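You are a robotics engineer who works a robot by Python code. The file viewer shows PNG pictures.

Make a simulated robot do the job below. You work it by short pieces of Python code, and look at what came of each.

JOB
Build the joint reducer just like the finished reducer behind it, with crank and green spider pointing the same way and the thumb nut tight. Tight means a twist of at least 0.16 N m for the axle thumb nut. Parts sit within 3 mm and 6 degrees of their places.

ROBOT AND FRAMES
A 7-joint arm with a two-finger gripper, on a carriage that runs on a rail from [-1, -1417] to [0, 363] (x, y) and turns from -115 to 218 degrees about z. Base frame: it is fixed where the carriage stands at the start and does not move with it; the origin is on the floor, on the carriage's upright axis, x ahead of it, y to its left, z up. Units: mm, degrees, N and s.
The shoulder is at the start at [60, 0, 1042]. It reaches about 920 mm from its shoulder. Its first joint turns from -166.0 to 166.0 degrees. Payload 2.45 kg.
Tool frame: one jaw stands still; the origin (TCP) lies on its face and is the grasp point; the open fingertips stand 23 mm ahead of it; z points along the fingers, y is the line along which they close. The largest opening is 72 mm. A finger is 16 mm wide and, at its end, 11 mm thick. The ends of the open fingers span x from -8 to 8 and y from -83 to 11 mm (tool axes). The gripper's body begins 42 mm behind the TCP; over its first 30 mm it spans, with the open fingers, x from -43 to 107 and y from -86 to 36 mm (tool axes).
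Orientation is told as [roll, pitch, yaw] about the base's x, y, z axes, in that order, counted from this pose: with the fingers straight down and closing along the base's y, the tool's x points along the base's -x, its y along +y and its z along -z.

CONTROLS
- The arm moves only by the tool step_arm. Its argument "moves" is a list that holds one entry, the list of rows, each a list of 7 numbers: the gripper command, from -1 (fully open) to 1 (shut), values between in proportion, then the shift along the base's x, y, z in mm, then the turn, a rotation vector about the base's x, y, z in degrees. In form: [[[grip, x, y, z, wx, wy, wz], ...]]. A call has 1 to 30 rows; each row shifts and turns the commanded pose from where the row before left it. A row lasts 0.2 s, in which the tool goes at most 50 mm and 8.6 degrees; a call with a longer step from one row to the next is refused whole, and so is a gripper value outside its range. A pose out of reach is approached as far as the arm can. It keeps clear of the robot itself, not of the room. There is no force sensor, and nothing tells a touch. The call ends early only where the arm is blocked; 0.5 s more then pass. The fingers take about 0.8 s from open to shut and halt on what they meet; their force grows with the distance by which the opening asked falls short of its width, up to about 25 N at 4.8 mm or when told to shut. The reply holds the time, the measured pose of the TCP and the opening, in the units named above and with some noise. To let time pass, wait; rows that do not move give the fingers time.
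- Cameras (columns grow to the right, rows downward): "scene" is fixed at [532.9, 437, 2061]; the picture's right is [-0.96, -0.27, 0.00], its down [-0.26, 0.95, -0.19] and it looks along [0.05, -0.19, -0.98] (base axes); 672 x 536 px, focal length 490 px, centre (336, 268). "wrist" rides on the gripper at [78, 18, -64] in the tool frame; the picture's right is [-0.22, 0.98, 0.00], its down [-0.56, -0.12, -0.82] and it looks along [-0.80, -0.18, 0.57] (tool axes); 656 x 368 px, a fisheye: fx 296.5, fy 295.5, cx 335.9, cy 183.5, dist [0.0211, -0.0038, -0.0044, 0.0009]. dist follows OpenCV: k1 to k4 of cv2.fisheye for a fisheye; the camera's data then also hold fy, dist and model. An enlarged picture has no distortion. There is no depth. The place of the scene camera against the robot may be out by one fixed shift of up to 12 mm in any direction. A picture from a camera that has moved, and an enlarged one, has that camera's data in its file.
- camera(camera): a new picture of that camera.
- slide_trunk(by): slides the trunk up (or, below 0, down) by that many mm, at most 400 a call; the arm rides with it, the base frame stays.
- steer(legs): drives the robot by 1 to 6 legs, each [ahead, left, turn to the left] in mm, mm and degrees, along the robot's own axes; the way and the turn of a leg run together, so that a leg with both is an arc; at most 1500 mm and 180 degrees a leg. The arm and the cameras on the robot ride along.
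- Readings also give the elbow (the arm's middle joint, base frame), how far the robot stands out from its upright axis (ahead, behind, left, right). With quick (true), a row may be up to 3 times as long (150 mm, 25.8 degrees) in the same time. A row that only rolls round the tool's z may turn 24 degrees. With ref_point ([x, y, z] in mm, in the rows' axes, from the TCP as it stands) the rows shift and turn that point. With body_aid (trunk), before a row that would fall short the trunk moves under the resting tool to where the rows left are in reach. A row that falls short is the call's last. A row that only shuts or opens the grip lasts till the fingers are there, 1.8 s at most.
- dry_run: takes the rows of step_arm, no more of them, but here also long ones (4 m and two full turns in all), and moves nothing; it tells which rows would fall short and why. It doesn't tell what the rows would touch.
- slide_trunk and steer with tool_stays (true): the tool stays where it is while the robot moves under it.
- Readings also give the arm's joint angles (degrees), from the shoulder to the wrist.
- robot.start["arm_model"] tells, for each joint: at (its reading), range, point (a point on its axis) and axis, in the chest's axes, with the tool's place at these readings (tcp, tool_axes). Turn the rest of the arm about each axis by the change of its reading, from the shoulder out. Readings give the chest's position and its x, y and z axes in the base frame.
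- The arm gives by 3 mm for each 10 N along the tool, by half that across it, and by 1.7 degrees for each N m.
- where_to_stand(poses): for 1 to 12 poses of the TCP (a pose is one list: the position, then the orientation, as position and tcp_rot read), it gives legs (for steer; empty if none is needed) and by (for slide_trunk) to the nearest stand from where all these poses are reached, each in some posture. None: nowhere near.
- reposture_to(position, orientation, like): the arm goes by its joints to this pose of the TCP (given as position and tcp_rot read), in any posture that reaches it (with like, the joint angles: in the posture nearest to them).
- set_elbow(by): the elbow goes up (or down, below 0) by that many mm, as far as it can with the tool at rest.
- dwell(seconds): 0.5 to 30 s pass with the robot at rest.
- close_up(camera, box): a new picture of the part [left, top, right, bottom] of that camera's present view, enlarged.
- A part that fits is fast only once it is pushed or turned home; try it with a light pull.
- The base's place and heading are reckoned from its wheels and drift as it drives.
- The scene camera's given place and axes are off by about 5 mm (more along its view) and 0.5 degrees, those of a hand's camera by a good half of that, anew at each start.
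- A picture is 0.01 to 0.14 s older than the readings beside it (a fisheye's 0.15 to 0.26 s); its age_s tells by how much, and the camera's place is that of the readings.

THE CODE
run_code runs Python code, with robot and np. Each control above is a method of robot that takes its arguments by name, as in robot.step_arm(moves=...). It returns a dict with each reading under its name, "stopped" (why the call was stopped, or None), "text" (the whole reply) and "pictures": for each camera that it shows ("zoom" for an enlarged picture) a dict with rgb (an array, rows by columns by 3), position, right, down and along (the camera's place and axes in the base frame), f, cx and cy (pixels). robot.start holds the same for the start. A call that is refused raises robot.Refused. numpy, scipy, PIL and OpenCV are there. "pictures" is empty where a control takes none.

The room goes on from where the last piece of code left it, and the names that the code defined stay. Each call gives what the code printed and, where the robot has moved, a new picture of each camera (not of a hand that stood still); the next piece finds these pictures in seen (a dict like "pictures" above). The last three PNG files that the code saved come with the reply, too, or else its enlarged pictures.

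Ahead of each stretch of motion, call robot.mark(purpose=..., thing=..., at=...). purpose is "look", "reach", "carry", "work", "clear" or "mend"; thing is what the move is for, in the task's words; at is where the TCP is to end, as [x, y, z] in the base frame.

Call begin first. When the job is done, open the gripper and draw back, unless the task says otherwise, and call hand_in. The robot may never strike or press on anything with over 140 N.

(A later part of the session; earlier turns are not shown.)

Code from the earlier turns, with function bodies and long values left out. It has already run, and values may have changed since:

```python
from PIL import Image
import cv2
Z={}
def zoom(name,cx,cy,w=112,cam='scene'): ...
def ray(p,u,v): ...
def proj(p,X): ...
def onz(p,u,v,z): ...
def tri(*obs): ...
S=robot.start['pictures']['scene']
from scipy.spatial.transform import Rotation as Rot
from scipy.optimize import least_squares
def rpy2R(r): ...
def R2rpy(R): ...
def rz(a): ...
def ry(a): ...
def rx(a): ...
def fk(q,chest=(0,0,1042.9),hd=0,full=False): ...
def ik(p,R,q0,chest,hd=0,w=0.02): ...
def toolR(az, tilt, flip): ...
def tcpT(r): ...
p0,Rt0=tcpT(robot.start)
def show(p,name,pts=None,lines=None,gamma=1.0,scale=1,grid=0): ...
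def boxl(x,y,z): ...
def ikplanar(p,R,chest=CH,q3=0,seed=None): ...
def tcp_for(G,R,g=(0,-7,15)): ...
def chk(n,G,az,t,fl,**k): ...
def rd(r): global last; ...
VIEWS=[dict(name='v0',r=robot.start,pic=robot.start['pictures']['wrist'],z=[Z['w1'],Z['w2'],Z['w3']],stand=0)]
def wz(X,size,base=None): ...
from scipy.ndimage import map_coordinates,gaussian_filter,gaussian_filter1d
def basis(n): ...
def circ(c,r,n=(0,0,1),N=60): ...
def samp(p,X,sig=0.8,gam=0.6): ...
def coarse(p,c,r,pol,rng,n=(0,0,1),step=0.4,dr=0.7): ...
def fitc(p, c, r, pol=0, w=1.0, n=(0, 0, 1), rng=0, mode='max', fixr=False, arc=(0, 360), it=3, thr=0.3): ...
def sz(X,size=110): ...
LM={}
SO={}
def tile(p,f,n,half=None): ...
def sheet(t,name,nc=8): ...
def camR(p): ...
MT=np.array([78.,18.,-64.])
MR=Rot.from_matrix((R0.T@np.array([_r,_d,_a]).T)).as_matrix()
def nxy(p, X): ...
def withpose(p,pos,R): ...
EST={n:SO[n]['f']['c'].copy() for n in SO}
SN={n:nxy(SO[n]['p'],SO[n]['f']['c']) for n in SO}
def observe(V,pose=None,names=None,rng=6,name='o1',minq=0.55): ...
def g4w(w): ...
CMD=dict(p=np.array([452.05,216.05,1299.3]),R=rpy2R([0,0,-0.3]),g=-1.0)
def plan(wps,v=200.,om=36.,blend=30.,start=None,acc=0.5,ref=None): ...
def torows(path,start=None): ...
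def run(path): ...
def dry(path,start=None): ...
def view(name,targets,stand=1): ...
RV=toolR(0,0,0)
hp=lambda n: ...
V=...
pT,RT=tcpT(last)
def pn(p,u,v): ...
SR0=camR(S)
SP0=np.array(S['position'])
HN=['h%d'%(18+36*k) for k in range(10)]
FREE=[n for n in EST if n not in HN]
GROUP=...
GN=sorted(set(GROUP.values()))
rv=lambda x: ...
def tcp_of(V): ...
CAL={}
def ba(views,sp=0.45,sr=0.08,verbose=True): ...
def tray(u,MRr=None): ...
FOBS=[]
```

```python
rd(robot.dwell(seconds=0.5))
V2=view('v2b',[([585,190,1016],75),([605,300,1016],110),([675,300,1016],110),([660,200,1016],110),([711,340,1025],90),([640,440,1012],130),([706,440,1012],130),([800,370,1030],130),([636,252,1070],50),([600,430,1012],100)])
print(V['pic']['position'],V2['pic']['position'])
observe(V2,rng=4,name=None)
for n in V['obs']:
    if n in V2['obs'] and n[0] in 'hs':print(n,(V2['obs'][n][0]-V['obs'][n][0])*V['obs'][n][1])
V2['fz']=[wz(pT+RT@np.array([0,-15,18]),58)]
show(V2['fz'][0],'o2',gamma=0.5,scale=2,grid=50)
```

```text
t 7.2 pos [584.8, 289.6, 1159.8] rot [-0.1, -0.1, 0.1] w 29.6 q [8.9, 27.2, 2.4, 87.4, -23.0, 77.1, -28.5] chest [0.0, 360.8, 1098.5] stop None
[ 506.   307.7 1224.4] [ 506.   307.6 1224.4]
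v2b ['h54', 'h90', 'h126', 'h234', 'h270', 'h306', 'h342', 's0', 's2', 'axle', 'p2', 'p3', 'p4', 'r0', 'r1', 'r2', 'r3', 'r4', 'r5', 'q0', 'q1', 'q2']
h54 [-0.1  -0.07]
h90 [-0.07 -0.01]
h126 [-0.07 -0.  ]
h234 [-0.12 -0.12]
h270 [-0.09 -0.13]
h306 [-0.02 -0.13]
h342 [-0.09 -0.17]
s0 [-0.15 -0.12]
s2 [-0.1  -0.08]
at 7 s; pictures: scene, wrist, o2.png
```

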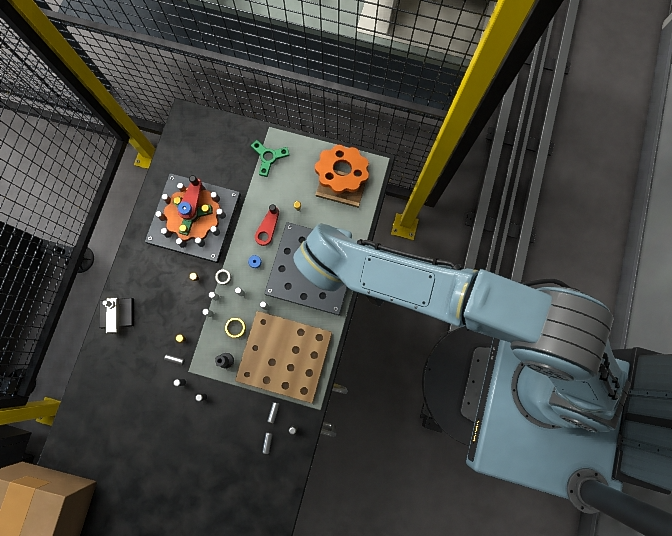

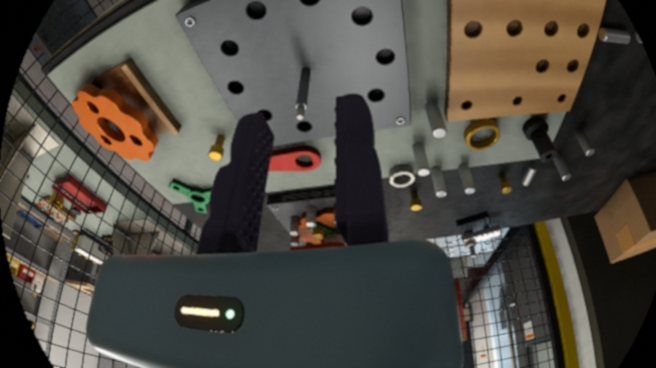

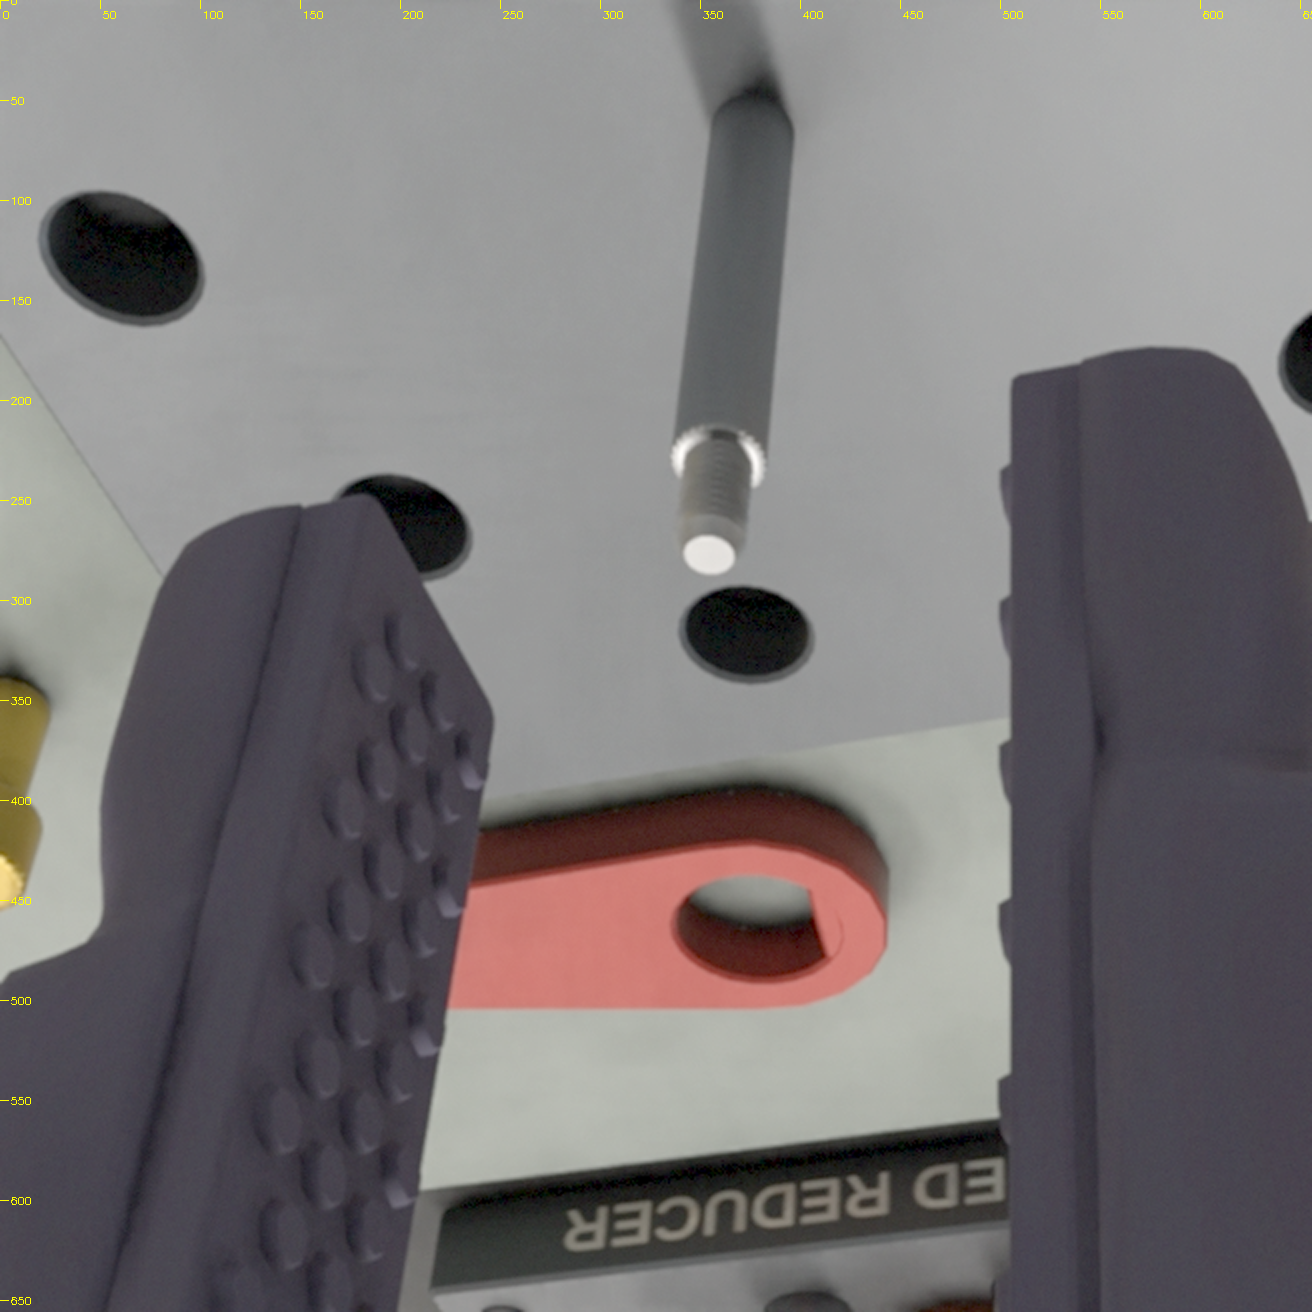

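```python
VIEWS.pop(2)
fz=V2['fz'][0]
FOBS=[(pn(fz,505.5,188),1,None),(pn(fz,185.5,246),1,29.6),(pn(fz,248.5,357),-1,29.6),(pn(Z['mf'],408,198),1,71.8),(pn(Z['mf'],488,278),-1,71.8),(pn(Z['ff'],171,106),1,None)]
for n in ['ms0','ms1','ms2','ms3']:EST[n]=SO[n]['f']['c'].copy()
_ms={n:SN.pop(n) for n in ['ms0','ms1','ms2','ms3']}
d=ba(VIEWS[1:3])
for n in EST:
    if n[0]=='p':print(n,EST[n])
```

```text
code20:46: RuntimeWarning: invalid value encountered in sqrt
  s=least_squares(f,x0,loss='soft_l1',f_scale=2.0);d=un(s.x);sd=np.sqrt(np.diag(np.linalg.pinv(s.jac.T@s.jac)))
scene [ -0.1    0.11  -0.05   1.4    0.4  -12.4 ] +- [0.11 0.15 0.14 2.81 1.86 2.76]
mount [-0.1   0.06  0.13 -1.35 -2.02 -2.75  0.59 -0.21] +- [0.08 0.09 0.13 0.43 0.26 0.45 0.12 0.11]
plate [ 635.59  252.44 1019.25   -0.09   65.15] +- [0.89 0.55 1.07 0.14 0.22]
{'axle': np.float64(1076.76), 'ms': np.float64(1010.49), 'p': np.float64(1041.09), 'r': np.float64(1015.3), 's': np.float64(1021.07)}
{'prior': 0.97, 'scene': 0.33, 'fing': 1.06, 'v1': 0.24, 'v2b': 0.28}
[[-0.49 -0.05  0.19  0.    0.05  0.01]
 [ 0.49  0.05 -0.16 -0.01 -0.03  0.  ]] {}
p1 [ 769.01  344.05 1041.09]
p2 [ 818.35  367.31 1041.09]
p3 [ 819.71  404.09 1041.09]
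p4 [ 710.27  358.26 1041.09]
p5 [ 830.14  554.74 1041.09]
p6 [ 778.35  570.72 1041.09]
p7 [ 581.14  581.04 1041.09]
at 7 s; pictures: none, as the robot has not moved
```

```python
def scal(p): return withpose(p,CAL['SP'],CAL['SR'])
def campose(V):
    p,R=tcp_of(V);return p+R@CAL['MT'],R@CAL['MR']
v1p=[withpose(z,*campose(VIEWS[1])) for z in VIEWS[1]['z']]
print('mat corner',tri((scal(Z['h']),623,166),(v1p[4],554.5,85)))
print('rack corner',tri((scal(Z['h']),567,120),(v1p[4],514,168)))
for n,p,a,b in(('l1',Z['g'],(205,170),(327,202)),('l2',Z['h'],(324,120),(287,250)),('l3',Z['h'],(275,322),(252,462))):
    A=onz(scal(p),*a,1008);B=onz(scal(p),*b,1008);print(n,A,B,np.linalg.norm(A-B))
pa=plan([([EST['p4'][0],EST['p4'][1]+7+3,1074],RV,30)]);dry(pa);run(pa)
V=view('v3',[([711,358,1030],60),([711,324,1021],40),([690,285,1019],70),([700,232,1019],60),([706,392,1015],50),([706,450,1015],50),([790,360,1035],90),([820,404,1035],50)])
observe(V,pose=campose(V),rng=2,name='o1')
show(withpose(V['z'][0],*campose(V)),'o2',gamma=0.7,lines=[circ(EST['p4'],5.5),circ(EST['p4']-[0,0,1.5],7),circ(EST['p4']-[0,0,38.5],7)])
```

```text
mat corner (array([ 538.66,  531.67, 1000.77]), [0.4, 0.4])
rack corner (array([ 558.78,  521.8 , 1015.57]), [0.6, 0.6])
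l1 [ 879.22  516.1  1008.  ] [ 839.54  515.25 1008.  ] 39.683722173259206
l2 [ 630.02  542.51 1008.  ] [ 629.79  581.98 1008.  ] 39.461970014778274
l3 [ 627.2  602.9 1008. ] [ 622.11  643.07 1008.  ] 40.49170960798307
dry: every row is in reach
t 9.0 pos [711.5, 369.5, 1072.7] rot [-0.1, 0.0, 0.1] w 29.6 q [-0.1, 49.8, 2.1, 60.4, -25.6, 82.7, -22.1] chest [0.2, 360.8, 1098.5] stop None
   rows 7 meas-cmd [ 1.23  1.24 -1.3 ] [-0.1 -0.   0.1]
v3 ['h18', 'h54', 'h342', 's2', 'p1', 'q0', 'q1']
at 9 s; pictures: scene, wrist, o1.png, o2.png
```

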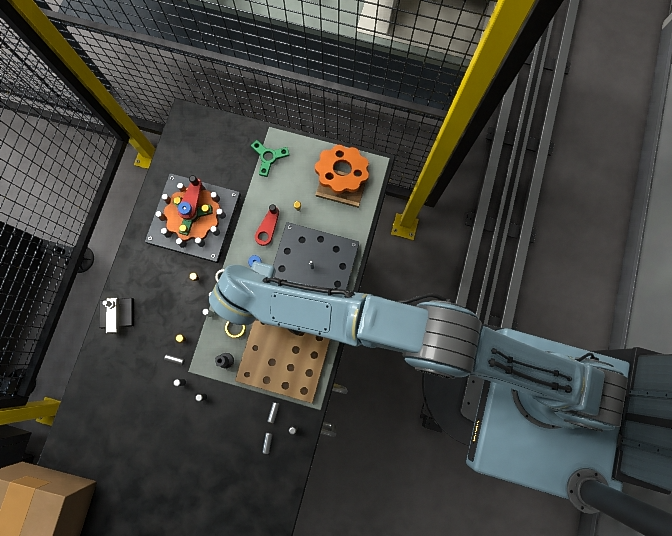

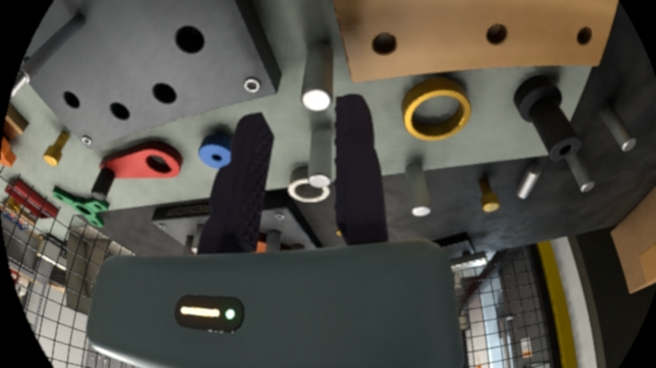

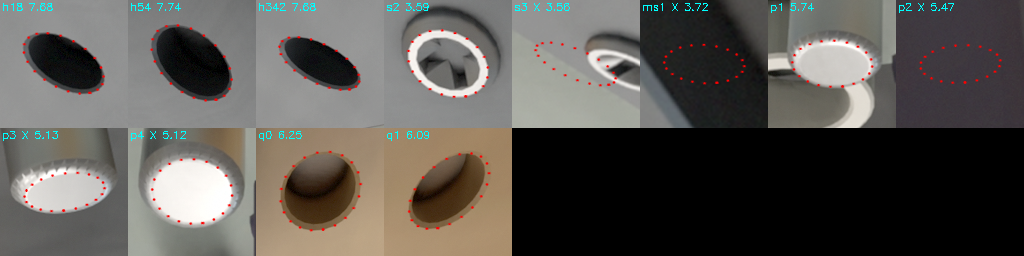

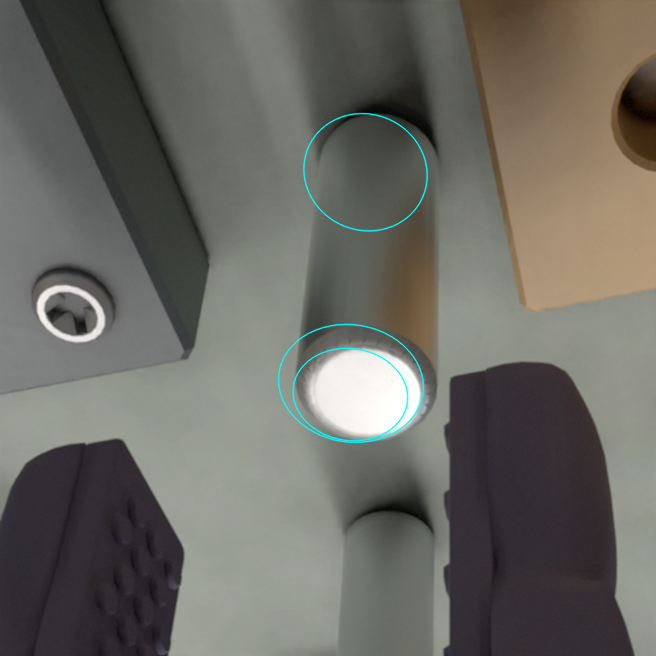

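```python
Vold=VIEWS.pop()
rd(robot.dwell(seconds=0.5))
V=view('v3',[([711,358,1030],60),([711,324,1021],40),([690,285,1019],70),([700,232,1019],60),([706,392,1015],50),([706,450,1015],50),([790,360,1035],90),([820,404,1035],50),([708,180,1021],40),([636,252,1076],30)])
print(Vold['pic']['position'],V['pic']['position'],CMD['p'])
observe(V,pose=campose(V),rng=4,name='o1',names=[n for n in EST if n[0] not in 'mp'])
for n in V['obs']:
    if n in Vold['obs']:print(n,(V['obs'][n][0]-Vold['obs'][n][0])*V['obs'][n][1])
d=ba(VIEWS[1:],sp=0.8)
show(withpose(V['z'][0],*campose(V)),'o2',gamma=0.7,lines=[circ(EST['p4'],5.5),circ(EST['p4']-[0,0,1.5],7),circ(EST['p4']-[0,0,38.5],7)])
```

```text
t 9.5 pos [711.1, 369.2, 1073.0] rot [-0.1, -0.1, 0.1] w 29.6 q [-0.1, 49.7, 2.2, 60.5, -25.5, 82.6, -22.1] chest [0.0, 360.8, 1098.5] stop None
[ 633.9  386.2 1135.4] [ 633.5  385.9 1135.7] [ 710.27  368.26 1074.  ]
v3 ['h18', 'h54', 'h90', 'h342', 's2', 's3', 'q0', 'q1']
h18 [-3.34 -0.78]
h54 [-3.31 -1.26]
h342 [-4.12 -0.68]
s2 [-2.29 -0.72]
q0 [-1.51 -1.05]
q1 [-0.75 -1.55]
scene [ -0.09   0.12  -0.16   2.12   0.44 -10.05] +- [0.1  0.15 0.13 2.76 1.87 2.64]
mount [-0.1   0.05  0.19 -1.43 -1.97 -2.7   0.59 -0.22] +- [0.06 0.08 0.13 0.42 0.24 0.43 0.12 0.11]
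plate [ 636.07  251.85 1017.98   -0.19   65.36] +- [0.73 0.61 0.97 0.13 0.2 ]
{'axle': np.float64(1075.71), 'ms': np.float64(997.14), 'p': np.float64(1039.93), 'r': np.float64(1014.12), 's': np.float64(1019.85)}
{'prior': 0.83, 'scene': 0.34, 'fing': 1.04, 'v1': 0.23, 'v2b': 0.31, 'v3': 0.55}
[[-1.12 -0.39  0.19  0.    0.05 -0.02]
 [ 0.54 -0.28 -0.64  0.01 -0.02 -0.03]
 [ 0.4   0.71  0.48 -0.   -0.01  0.06]] {}
at 10 s; pictures: scene, wrist, o1.png, o2.png
```

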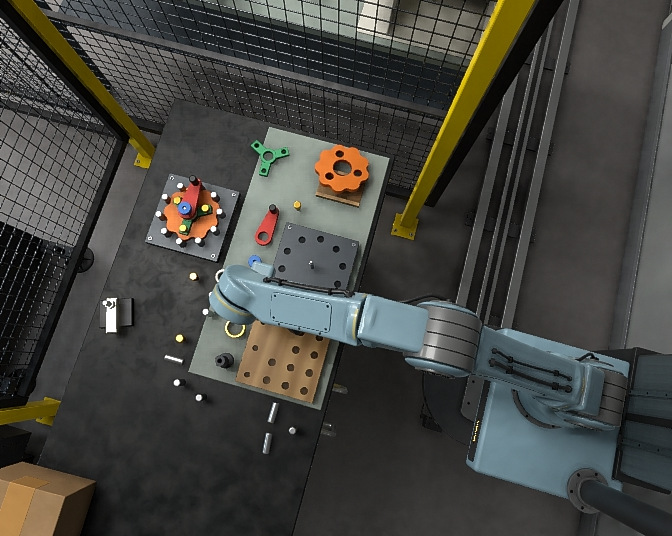

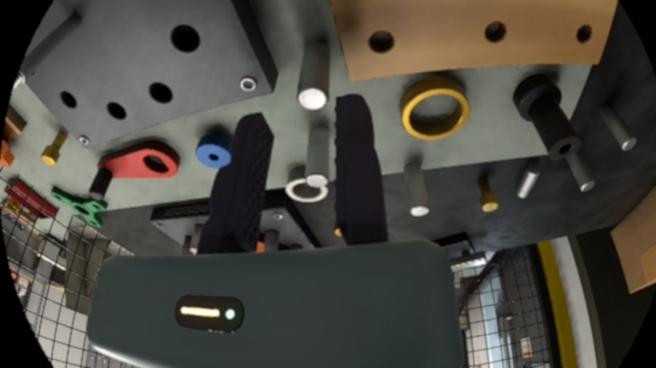

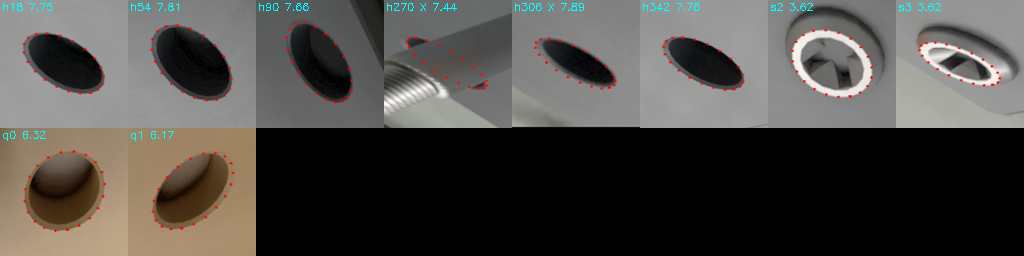

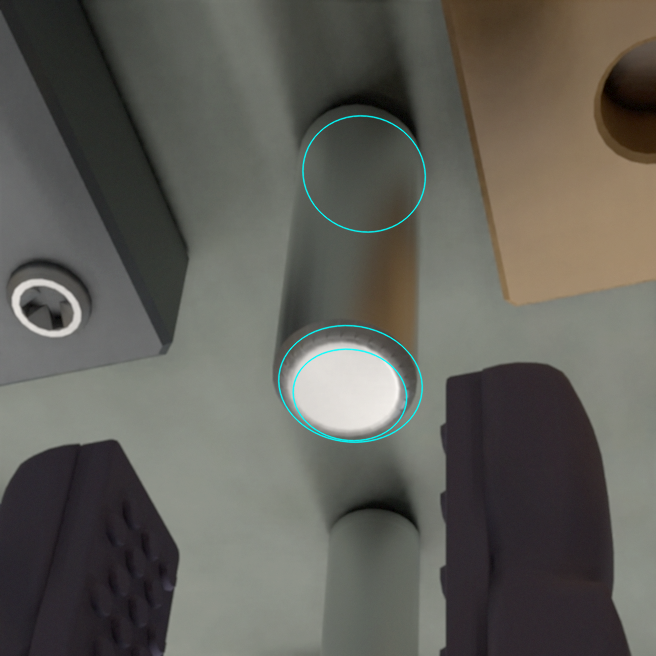

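```python
def samp2(p,uv,sig=1.0,gam=0.6):
    key=('_f',sig,gam)
    if key not in p: p[key]=gaussian_filter(255*(p['rgb']/255.)**gam,(sig,sig,0))
    sh=uv.shape[:-1];uv=uv.reshape(-1,2)-0.5;H,W=p['rgb'].shape[:2]
    ok=(uv[:,0]>1)&(uv[:,0]<W-2)&(uv[:,1]>1)&(uv[:,1]<H-2)
    v=np.stack([map_coordinates(p[key][...,k],[uv[:,1],uv[:,0]],order=1,mode='nearest') for k in range(3)],-1)
    return v.reshape(sh+(3,)),ok.reshape(sh)
def sil(p,c0,c1,r,N=25,r1=None):
    c0=np.array(c0,float);c1=np.array(c1,float);a=(c1-c0)/np.linalg.norm(c1-c0);d=np.array(p['position'])-c0;d=d-a*(d@a);D=np.linalg.norm(d);u=d/D;w=np.cross(a,u)
    cs=r/D;sn=np.sqrt(1-cs*cs);t=np.linspace(0,1,N)[:,None]
    return [c0+(c1-c0)*t+r*(cs*u+s*sn*w) for s in(1,-1)]
def arc(p,c,r,n=(0,0,1),half=80,near=True,N=30):
    a=np.array(n,float)/np.linalg.norm(n);d=np.array(p['position'])-c;d=d-a*(d@a);u=d/np.linalg.norm(d)*(1 if near else -1);w=np.cross(a,u)
    t=np.radians(np.linspace(-half,half,N));return np.array(c,float)+r*(np.outer(np.cos(t),u)+np.outer(np.sin(t),w))
def mfit(pics,model,x0,ws=(1.5,0.8,0.5,0.4),prior=None,name=None,gmin=0.25,mask=None,gamma=0.6,scale=1,pr=True):
    """model(x,p)-> list of 3D polylines; ws: search half widths in mm"""
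    if isinstance(pics,dict):pics=[pics]
    x=np.array(x0,float);x00=x.copy()
    for w in ws:
        M=[]
        for p in pics:
            L=model(x,p);UV=[proj(p,l) for l in L];Tn=np.vstack([np.gradient(u,axis=0) for u in UV]);uv=np.vstack(UV);X=np.vstack(L)
            Nn=np.stack([Tn[:,1],-Tn[:,0]],1);Nn/=np.linalg.norm(Nn,axis=1)[:,None]+1e-9
            k=p['f']/np.median((X-p['position'])@p['along']);K=max(3,int(np.ceil(w*k)));s=np.arange(-K,K+.01,0.5)
            v,ok=samp2(p,uv[:,None]+Nn[:,None]*s[None,:,None]);g=np.linalg.norm(np.gradient(v,axis=1),axis=-1)*2
            g=gaussian_filter1d(g,1.0,axis=1);gw=g*np.exp(-0.5*(s/K)**2)
            pk=np.zeros_like(g,bool);pk[:,1:-1]=(g[:,1:-1]>=g[:,:-2])&(g[:,1:-1]>g[:,2:]);gw=gw*pk
            j=np.clip(np.argmax(gw,1),1,len(s)-2);i=np.arange(len(j));den=g[i,j-1]-2*g[i,j]+g[i,j+1]
            off=s[j]+0.5*np.clip(0.5*(g[i,j-1]-g[i,j+1])/np.minimum(den,-1e-9),-1,1)
            good=ok.all(1)&(gw[i,j]>gmin)
            if mask is not None: good&=~mask(p,X)
            M.append((uv+Nn*off[:,None],Nn,good,k,np.minimum(1,g[i,j]/2.0)**.5))
        def f(x):
            e=[(((proj(p,np.vstack(model(x,p)))-E)*Nn).sum(1)/k*wt)[good] for p,(E,Nn,good,k,wt) in zip(pics,M)]
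            e=np.concatenate(e)
            if prior is not None: e=np.r_[e,np.repeat((x-x00)/np.array(prior)*0.1,4)]
            return e
        o=least_squares(f,x,loss='cauchy',f_scale=max(0.06,w/6));x=o.x
    e=f(x);sd=np.sqrt(np.abs(np.diag(np.linalg.pinv(o.jac.T@o.jac))))*0.15
    if pr:print('fit',x,'+-',sd,'inl %.2f med %.3f n %d'%((np.abs(e)<0.2).mean(),np.median(np.abs(e)),len(e)))
    if name:
        ims=[]
        for p,(E,Nn,good,k,wt) in zip(pics,M):
            im=(255*(p['rgb']/255.)**gamma).astype(np.uint8).copy()
            if scale!=1: im=cv2.resize(im,None,fx=scale,fy=scale,interpolation=cv2.INTER_CUBIC)
            uv=proj(p,np.vstack(model(x,p)))
            for u,gd in zip(uv*scale-0.5,good):
                if np.abs(u).max()<4000: cv2.circle(im,(int(u[0]*16),int(u[1]*16)),18,(255,0,0) if gd else (0,120,255),-1,cv2.LINE_AA,4)
            ims.append(im)
        H=max(i.shape[0] for i in ims);Image.fromarray(np.hstack([np.pad(i,((0,H-i.shape[0]),(0,0),(0,0))) for i in ims])).save(name+'.png')
    return x
def pnp(V,sp=0.8,sr=0.1,pr=True):
    p0,R0_=tcp_of(V)
    def f(x):
        p=p0+x[:3];R=rv(x[3:])@R0_;cp=p+R@CAL['MT'];cR=R@CAL['MR'];e=[]
        for n,(u,dist) in V['obs'].items():
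            c=cR.T@(EST[n]-cp);sg=(0.03+dist*0.0003)*(1 if n[0] in 'hsma' else 4);e+=list((c[:2]/c[2]-u)*c[2]/sg)
        return np.r_[e,x[:3]/sp,x[3:]/sr]
    o=least_squares(f,np.zeros(6),loss='soft_l1',f_scale=2);x=o.x;sd=np.sqrt(np.diag(np.linalg.inv(o.jac.T@o.jac)))
    if pr:print('pnp',x,'+-',sd,'rms %.2f'%np.sqrt(np.mean(o.fun**2)))
    V['p']=p0+x[:3];V['R']=rv(x[3:])@R0_;V['cam']=(V['p']+V['R']@CAL['MT'],V['R']@CAL['MR']);return V['p'],V['R']
pnp(V)
zp=withpose(V['z'][0],*V['cam'])
def mpin(x,p):
    c=x[:3];return sil(p,c-[0,0,3],c-[0,0,x[3]-3],7.)+[circ(c,x[4],N=40),arc(p,c-[0,0,x[3]-2],7.,half=70),arc(p,c-[0,0,x[5]],7.,half=80)]
x=mfit(zp,mpin,np.r_[EST['p4'],41,5.1,2.],name='o1')
print(EST['p4'],V['p'],CMD['p'])
for n,key,a,b in(('l1','g',(205,170),(327,202)),('l2','h',(324,120),(287,250)),('l3','h',(275,322),(252,462))):
    A=onz(scal(Z[key]),*a,1007);B=onz(scal(Z[key]),*b,1007);Z[n]=(A,B)
print(Z['l1'],Z['l2'],Z['l3'])
```

```text
pnp [ 0.39  0.71  0.48 -0.   -0.02  0.06] +- [0.11 0.08 0.14 0.05 0.09 0.03] rms 0.55
fit [ 710.95  358.3  1040.06   41.3     5.36    1.27] +- [0.31 0.11 0.42 0.26 0.06 0.13] inl 0.92 med 0.032 n 148
[ 711.19  357.91 1039.93] [ 711.77  369.35 1072.9 ] [ 710.27  368.26 1074.  ]
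(array([ 880.9 ,  515.97, 1007.  ]), array([ 841.11,  515.18, 1007.  ])) (array([ 630.97,  542.92, 1007.  ]), array([ 630.82,  582.51, 1007.  ])) (array([ 628.25,  603.5 , 1007.  ]), array([ 623.23,  643.82, 1007.  ]))
at 10 s; pictures: o1.png
```

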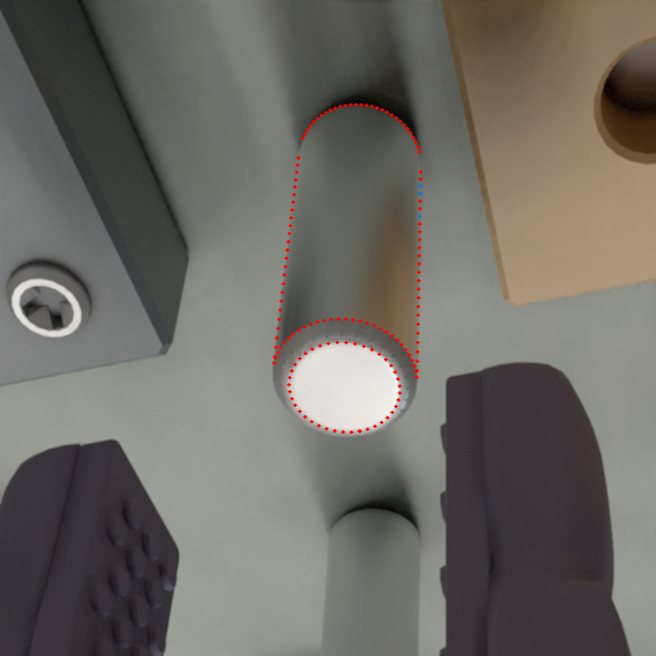

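```python
def boxpts(x,y,z,st=4.):
    g=[np.linspace(min(a),max(a),max(2,int(np.ceil(abs(a[1]-a[0])/st))+1)) for a in(x,y,z)]
    X,Y,Zz=np.meshgrid(*g,indexing='ij');P=np.stack([X,Y,Zz],-1);m=np.zeros(X.shape,bool);m[[0,-1]]=1;m[:,[0,-1]]=1;m[:,:,[0,-1]]=1
    return P[m]
HB=dict(body=((-22,22),(-86,26),(-42,-76)),box=((-43,-20),(-55,15),(-55,-100)))
camc=MT+MR@np.array([0,0,-12.])
camL=[camc+l@MR.T for l in boxl((-14,14),(-14,14),(-13,13))]
L=sum([boxl(*b) for b in HB.values()],[])+camL+boxl((-8,8),(0,12),(23,3))+[circ([0,0,-80],38),circ([0,0,-100],38)]
show(scal(Z['hand']),'o1',lines=[p0+np.array([0.5,1.5,0])+l@Rt0.T for l in L],gamma=.55,scale=2)
show(withpose(V['pic'],*V['cam']),'o2',lines=[V['p']+np.linspace(l[i],l[i+1],12)@V['R'].T for l in boxl(*HB['body']) for i in range(len(l)-1)],gamma=.55,scale=2)
```

```text
at 10 s; pictures: o1.png, o2.png
```

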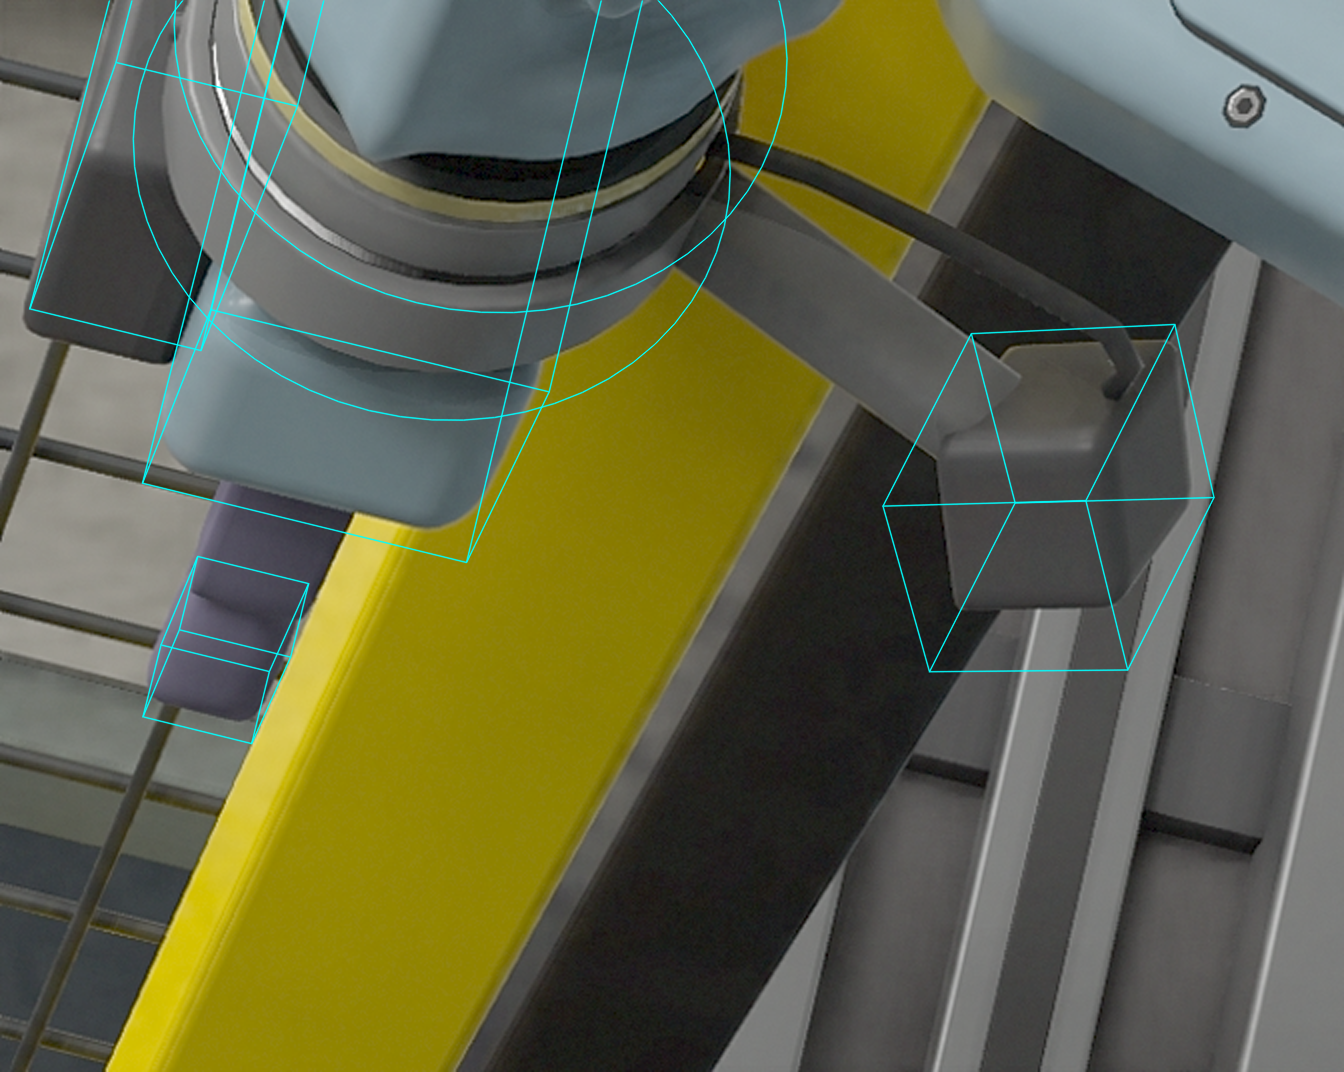

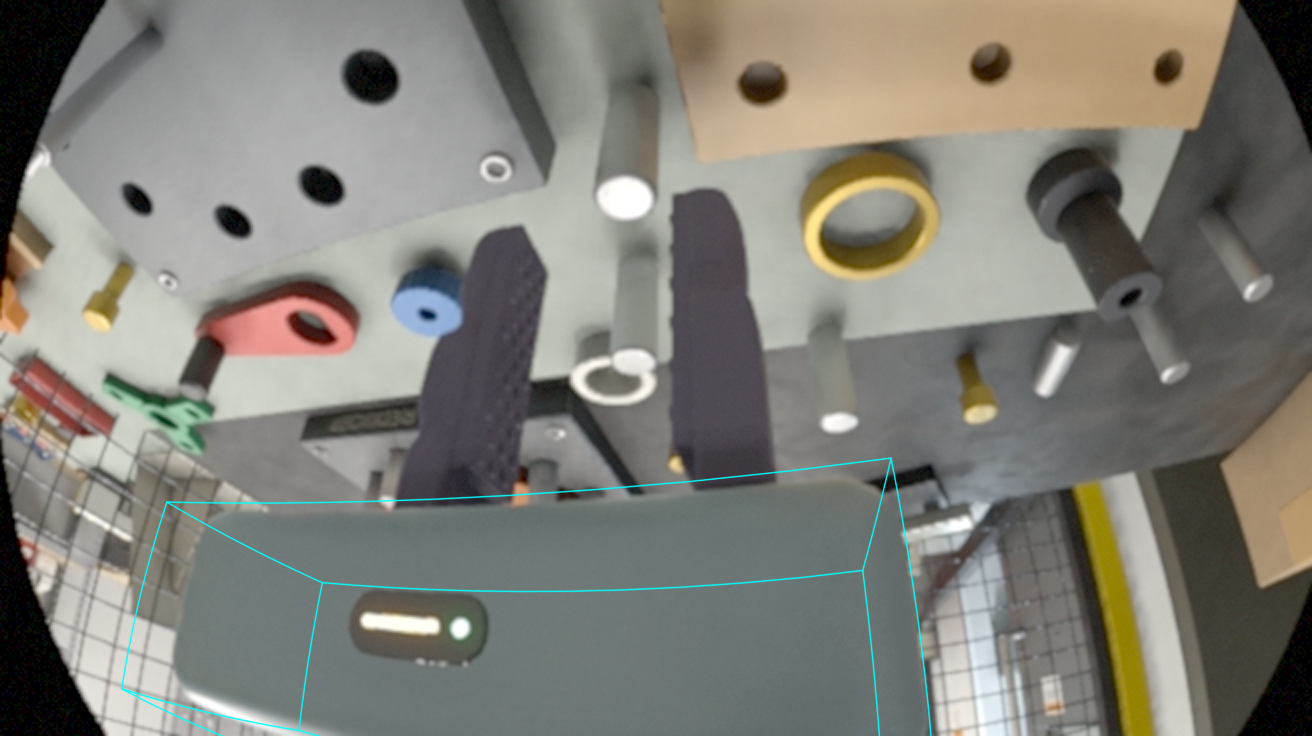

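```python
ZT=1000.;
def sc(key,u,v,z): return onz(scal(Z[key]),u,v,z)
OB={}
def cyl(c,r,z0,z1): return ('c',np.array(c[:2],float),r,z0,z1)
def box(x0,x1,y0,y1,z0,z1): return ('b',np.array([x0,y0,z0],float),np.array([x1,y1,z1],float))
def cap(a,b,r): return ('l',np.array(a,float),np.array(b,float),r)
PC=CAL['pl'][:3].copy()
OB['table']=box(530,1070,-55,1300,700,ZT);OB['plate']=box(PC[0]-83,PC[0]+83,PC[1]-83,PC[1]+83,ZT,1018);OB['axle']=cyl(PC,4,1018,1076)
for i in range(4):OB['s%d'%i]=cyl(EST['s%d'%i],4.5,1018,1020)
OB['rack']=box(558,725,371,523,ZT,1014.5)
for n in ['p1','p2','p3','p4','p5','p6','p7']:OB[n]=cyl(EST[n],7,ZT,1040)
for n in ['l1','l2','l3']:
    A,B=Z[n];u=(B-A)/np.linalg.norm(B-A);OB[n]=cap(A+5*u,B-5*u,7.5)
POS=dict(y1=sc('c',525,93,1028),y2=sc('b',76,202,1028),y3=sc('g',298,41,1028),ring=sc('a',422,101,1010),spacer=sc('b',298,206,1012),nut=sc('b',535,92,1012),cam=sc('a',274,419,1044),knob=sc('c',340,116,1034),crank=sc('c',270,333,1010),spider=sc('i',303,232,1012),disc=sc('f',338,212,1026))
print(POS)
for n in('y1','y2','y3'):OB[n]=cyl(POS[n],7,ZT,1029)
OB['ring']=cyl(POS['ring'],21,ZT,1011);OB['spacer']=cyl(POS['spacer'],16,ZT,1013);OB['nut']=cyl(POS['nut'],14,ZT,1013);OB['cam']=cyl(POS['cam'],11.5,ZT,1045);OB['camb']=cyl(POS['cam'],21,ZT,1012)
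OB['knob']=cyl(POS['knob'],8,ZT,1035);OB['crank']=cap(np.r_[POS['crank'][:2],995],np.r_[POS['knob'][:2],995],19);OB['spider']=cyl(POS['spider'],47,ZT,1013);OB['disc']=cyl(POS['disc'],63,ZT,1040);OB['stand']=box(585,688,10,95,ZT,1015)
OB['model']=box(835,1005,125,297,ZT,1047);OB['model2']=box(900,940,135,230,ZT,1092);OB['clamp']=box(965,1040,415,510,ZT,1050);OB['carton']=box(885,1200,735,1000,ZT,1150)
def sdf(o,P):
    if o[0]=='c':
        d=np.stack([np.linalg.norm(P[:,:2]-o[1],axis=1)-o[2],np.maximum(o[3]-P[:,2],P[:,2]-o[4])],1)
    elif o[0]=='b': d=np.maximum(o[1]-P,P-o[2])
    else:
        ab=o[2]-o[1];t=np.clip((P-o[1])@ab/(ab@ab),0,1);return np.linalg.norm(P-o[1]-t[:,None]*ab,axis=1)-o[3]
    return np.linalg.norm(np.maximum(d,0),axis=1)+np.minimum(d.max(1),0)
FIN=np.vstack([boxpts((-8,8),(0,11),(23,15),2),boxpts((-8,8),(0,12.5),(15,1),2),boxpts((-8.5,8.5),(0,15.5),(1,-20),3),boxpts((-10,10),(0,19),(-20,-42),3)])
def cylpts(c,r,h,n=(0,0,1),st=3.):
    a,b,n=basis(n);o=[]
    for t in np.linspace(0,h,max(2,int(abs(h)/st)+1)):o.append(circ(np.array(c)+n*t,r,n,max(12,int(6.28*r/st))))
    for rr in np.arange(0.1,r,st):o+=[circ(np.array(c)+n*t,rr,n,max(6,int(6.28*rr/st))) for t in(0,h)]
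    return np.vstack(o)
HP=dict(body=boxpts((-22,22),(-86,26),(-42,-76)),dbox=boxpts((-43,-20),(-60,18),(-46,-100)),camera=np.vstack([camc+boxpts((-14,14),(-14,14),(-13,13))@MR.T,boxpts((35,85),(0,25),(-72,-95),5)]),wrist=np.vstack([cylpts([0,0,-76],38,-40,st=6),cylpts([0,0,-116],62,-120,st=10)]))
def clearance(path,held=None,skip=(),lim=8,start=None,sub=3,w=None):
    st=start or CMD;prev=(st['p'],st['R'],st['g']);best={}
    for i,cur in enumerate(path):
        for f in np.arange(1,sub+1)/sub:
            p=prev[0]*(1-f)+cur[0]*f;R=rv(np.degrees(Rot.from_matrix(cur[1]@prev[1].T).as_rotvec())*f)@prev[1];wd=max(36*(1-(prev[2]*(1-f)+cur[2]*f)),w or 0)
            parts=dict(HP,ffix=FIN,fmov=FIN*[1,-1,1]-[0,wd,0])
            if held is not None:parts['held']=held
            for k,P in parts.items():
                Pw=p+P@R.T;c=Pw.mean(0,keepdims=True);rad=np.linalg.norm(Pw-c,axis=1).max()
                for n,o in OB.items():
                    if n in skip or sdf(o,c)[0]>rad+lim:continue
                    d=sdf(o,Pw).min()
                    if d<lim and d<best.get((k,n),(1e9,))[0]:best[(k,n)]=(round(float(d),1),i)
        prev=cur
    print('clear(%d rows):'%len(path),{k[0]+'-'+k[1]:v for k,v in sorted(best.items(),key=lambda t:t[1])});return best
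def hold(n=2,g=None,st=None):
    st=st or (CMD['p'],CMD['R'],CMD['g']);return [(st[0],st[1],st[2] if g is None else g)]*n
def stt(q): return dict(p=q[0],R=q[1],g=q[2])
def chain(*segs):
    out=[];st=dict(CMD)
    for s in segs:
        q=s(st);out+=q;st=stt(q[-1])
    return out
def GO(wps,**k): return lambda st:plan(wps,start=st,**k)
def GRIP(w,n=1): return lambda st:[(st['p'],st['R'],g4w(w))]*n
def REST(n=2): return lambda st:[(st['p'],st['R'],st['g'])]*n
off=V['p']-CMD['p']
tgt=np.array([710.95,358.3+7+1.2,1046])-off
pa=chain(GO([(tgt,RV)],v=60,acc=.4),REST(1),GRIP(0),REST(1))
clearance(pa,w=14)
run(pa)
```

```text
{'y1': array([ 705.15,  127.6 , 1028.  ]), 'y2': array([ 873.37,  338.6 , 1028.  ]), 'y3': array([ 859.27,  469.85, 1028.  ]), 'ring': array([ 759.  ,  418.27, 1010.  ]), 'spacer': array([ 816.65,  321.2 , 1012.  ]), 'nut': array([ 760.77,  270.98, 1012.  ]), 'cam': array([ 761.46,  490.56, 1044.  ]), 'knob': array([ 753.95,  150.39, 1034.  ]), 'crank': array([ 759.66,  212.81, 1010.  ]), 'spider': array([ 803.92,   29.33, 1012.  ]), 'disc': array([ 633.33,   17.73, 1026.  ])}
clear(8 rows): {'fmov-p4': (-0.5, 6), 'ffix-p4': (0.5, 4), 'fmov-s2': (4.1, 5), 'fmov-plate': (6.1, 6)}
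t 11.7 pos [709.9, 366.0, 1047.0] rot [0.0, -0.1, 0.1] w 13.0 q [0.4, 50.7, 2.4, 63.3, -24.1, 77.9, -20.5] chest [0.0, 360.8, 1098.5] stop None
   rows 8 meas-cmd [ 0.45  0.59 -0.1 ] [ 0.  -0.1  0.1]
at 12 s; pictures: scene, wrist
```

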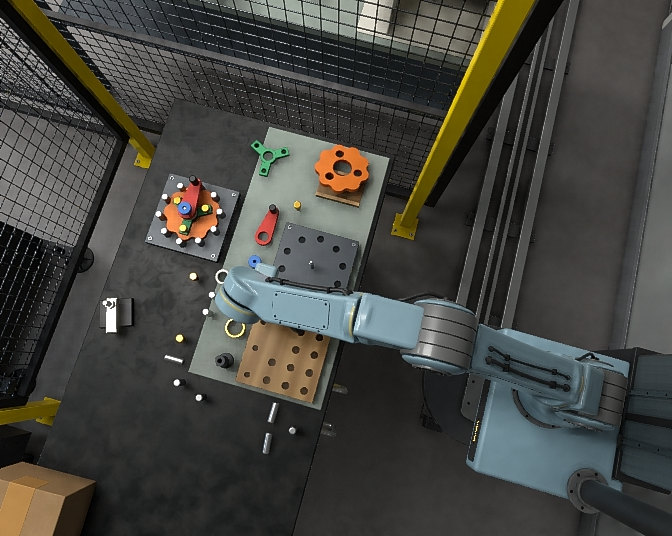

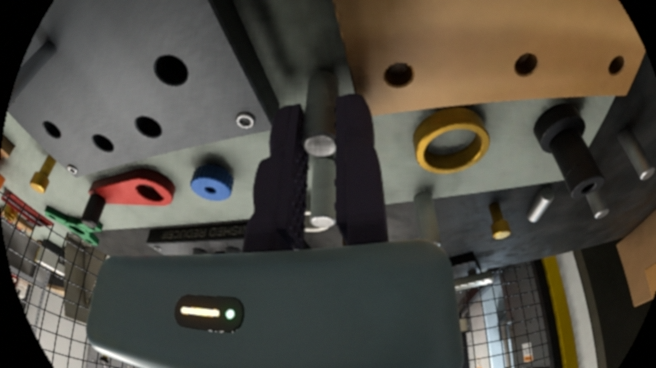

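```python
def nomcam(b,Xtool):
    # 3D point (nominal picture frame) at which a tool-frame point shows up
    c=CAL['MR'].T@(np.array(Xtool,float)-CAL['MT']);return b['position']+camR(b)@c
def tz(Xtool,size):
    b=robot.camera(camera='wrist')['pictures']['wrist'];z=wz(nomcam(b,Xtool),size,b);return withpose(z,CAL['MT'],CAL['MR'])
def autoview(name,stand=1,names=None,img=None,rng=2.5):
    b=robot.camera(camera='wrist')['pictures']['wrist'];V=dict(name=name,r=last,pic=b,z=[],stand=stand,cmd=(CMD['p'].copy(),CMD['R'].copy()))
    cp=campose(V);bb=withpose(b,*cp);use=[]
    p,R=tcp_of(V);w=last['width']
    occ=[box(-9,9,0,16,-42,23),box(-9,9,-w-16,-w,-42,23),box(-22,22,-86,26,-76,-42)]
    for n in (names or [n for n in EST if n[0] in 'hsrqa']):
        if n in GONE: continue
        X=EST[n];uv=proj(bb,circ(X,LM[n][1]+2.5,N=12));d=X-cp[0];D=np.linalg.norm(d)
        if uv[:,0].min()<25 or uv[:,0].max()>631 or uv[:,1].min()<1 or uv[:,1].max()>367 or D>330 or -d[2]/D<0.22 or d@cp[1][:,2]/D<0.5: continue
        ln=cp[0]+np.linspace(0.1,0.93,60)[:,None]*d
        if min(sdf(o,(ln-p)@R).min() for o in occ)<1.5: continue
        if any(sdf(o,ln).min()<1 for k,o in OB.items() if k not in('table','plate','rack',n)): continue
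        Xn=b['position']+camR(b)@(cp[1].T@d)
        try: V['z'].append(wz(Xn,max(D*0.36,34),b));use.append(n)
        except Exception as e: pass
    V['obs']={}
    if use: observe(V,pose=cp,names=use,rng=rng,name=img)
    VIEWS.append(V);pnp(V);print('   true-cmd',V['p']-CMD['p'],np.degrees(Rot.from_matrix(V['R']@CMD['R'].T).as_rotvec()));return V
GONE=set()
def fingermask(w):
    def m(p,X):
        o=np.array(p['position']);ln=o+np.linspace(0.5,0.985,70)[:,None,None]*(X-o)[None]
        d=np.minimum(sdf(box(-8,8,0.3,14,-42,23),ln.reshape(-1,3)),sdf(box(-8,8,-w-14,-w-0.3,-42,23),ln.reshape(-1,3))).reshape(70,-1).min(0)
        return d<0.35
    return m
def axis2(up,a,b):
    e1,e2,n=basis(up);v=n+np.radians(a)*e1+np.radians(b)*e2;return v/np.linalg.norm(v)
def inhand_pin(top,up,name='o1',prior=(1.5,1,1.5,3,2),ws=(1.5,0.8,0.5,0.4),L=40.):
    top=np.array(top,float);up=np.array(up,float);z=tz(top-up*L/2,50)
    def m(x,p):
        n=axis2(up,x[3],x[4]);c=x[:3];o=sil(p,c-2*n,c-(L-2)*n,7.,N=36)+[arc(p,c-(L-1.27)*n,7.,n,half=75)]
        if (p['position']-c)@n>12:o+=[circ(c,5.36,n,N=40),arc(p,c-1.27*n,7.,n,half=60)]
        else:o+=[arc(p,c-1.27*n,7.,n,half=60)]
        return o
    x=mfit(z,m,np.r_[top,0,0],ws=ws,prior=prior,name=name,mask=fingermask(last['width']),gamma=.5);n=axis2(up,x[3],x[4])
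    print('   top',x[:3],'bottom',x[:3]-L*n,'up',n*100);return x[:3],n
OB.pop('p4')
V=autoview('v4',img='o2')
top=V['R'].T@(np.array([710.95,358.3,1040])-V['p']);print(top)
top[1]=-6.6
ptop,pup=inhand_pin(top,V['R'].T@[0,0,1])
```

```text
v4 ['h18', 'h54', 'h306', 'h342', 's2', 's3', 'q0', 'q1']
pnp [ 0.17  0.14 -0.69 -0.01  0.01 -0.03] +- [0.1  0.08 0.13 0.04 0.09 0.03] rms 0.28
   true-cmd [ 0.7   0.06 -0.82] [-0.04 -0.08  0.13]
[-0.78 -7.16  6.28]
fit [-0.86 -7.05  6.26 -0.51  0.14] +- [0.37 0.14 0.4  0.22 0.15] inl 0.83 med 0.029 n 138
   top [-0.86 -7.05  6.26] bottom [-0.44 -6.92 46.26] up [ -1.03  -0.32 -99.99]
at 12 s; pictures: o2.png, o1.png
```

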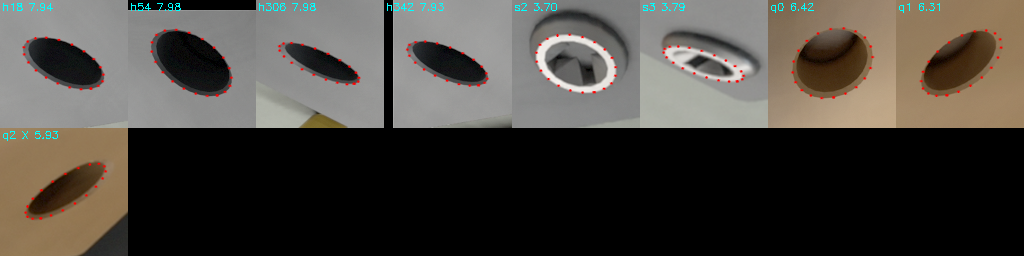

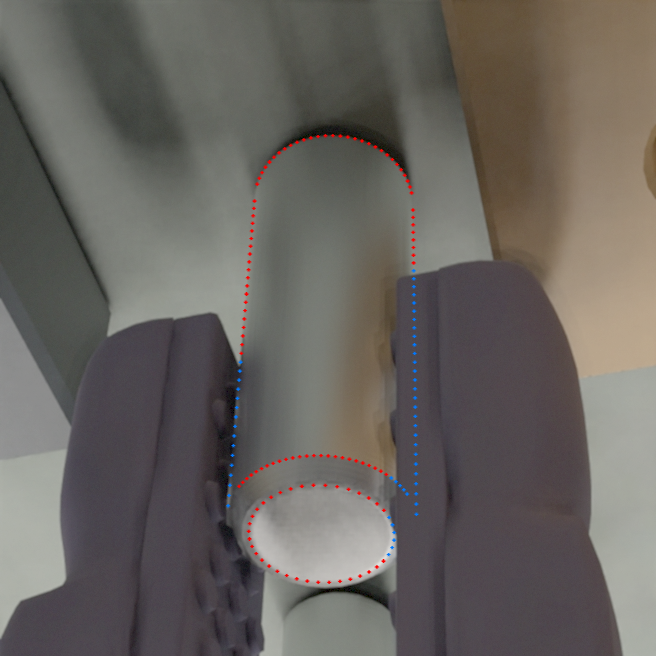

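```python
def pinpts(top,up): return cylpts(top,7,-40,up)
def carry_target(H,R,bot,dz): return np.array(H)+[0,0,dz]-R@bot
pbot=ptop-40*pup;H='h270'
T=carry_target(EST[H],RV,pbot,3)
c=CMD['p']
pa=chain(GO([(c+[0,0,42],RV,None,22),([690,262,1098],RV,None,50),(T+[0,0,22],RV,None,16),(T,RV)],v=170,acc=.7),REST(2))
clearance(pa,held=pinpts(ptop,pup),w=13);dry(pa)
robot.mark(purpose='carry',thing='ring pin',at=[float(x) for x in T-[0,0,15]])
run(pa)
V=autoview('v5',img='o2')
ptop,pup=inhand_pin(ptop,pup,prior=(.7,.5,.7,1,1))
pbot=ptop-40*pup
print('pin bottom - hole',V['p']+V['R']@pbot-EST[H],'up',V['R']@pup*57.3)
```

```text
clear(13 rows): {'held-table': (2.3, 0), 'held-plate': (2.9, 10), 'held-rack': (5.7, 1)}
dry: every row is in reach
t 14.4 pos [634.6, 192.6, 1068.8] rot [0.0, -0.1, 0.1] w 13.0 q [17.1, 41.5, 2.1, 78.0, -21.2, 71.1, -35.0] chest [0.0, 360.8, 1098.5] stop None
   rows 13 meas-cmd [-0.8  -0.82  1.56] [ 0.  -0.1  0.1]
v5 ['h18', 'h54', 'h90', 'h342', 's2', 'axle']
pnp [-0.06 -0.84 -1.62  0.    0.01  0.02] +- [0.13 0.08 0.12 0.04 0.05 0.04] rms 0.79
   true-cmd [-1.72 -1.38  0.26] [-0.   -0.06  0.16]
fit [-0.7  -6.88  6.05  0.03 -0.13] +- [0.26 0.11 0.28 0.18 0.13] inl 0.88 med 0.031 n 143
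   top [-0.7  -6.88  6.05] bottom [-0.31 -6.85 46.05] up [  -0.98   -0.09 -100.  ]
pin bottom - hole [-1.79 -1.3   3.47] up [ 0.51 -0.05 57.3 ]
at 14 s; pictures: scene, wrist, o2.png, o1.png
```

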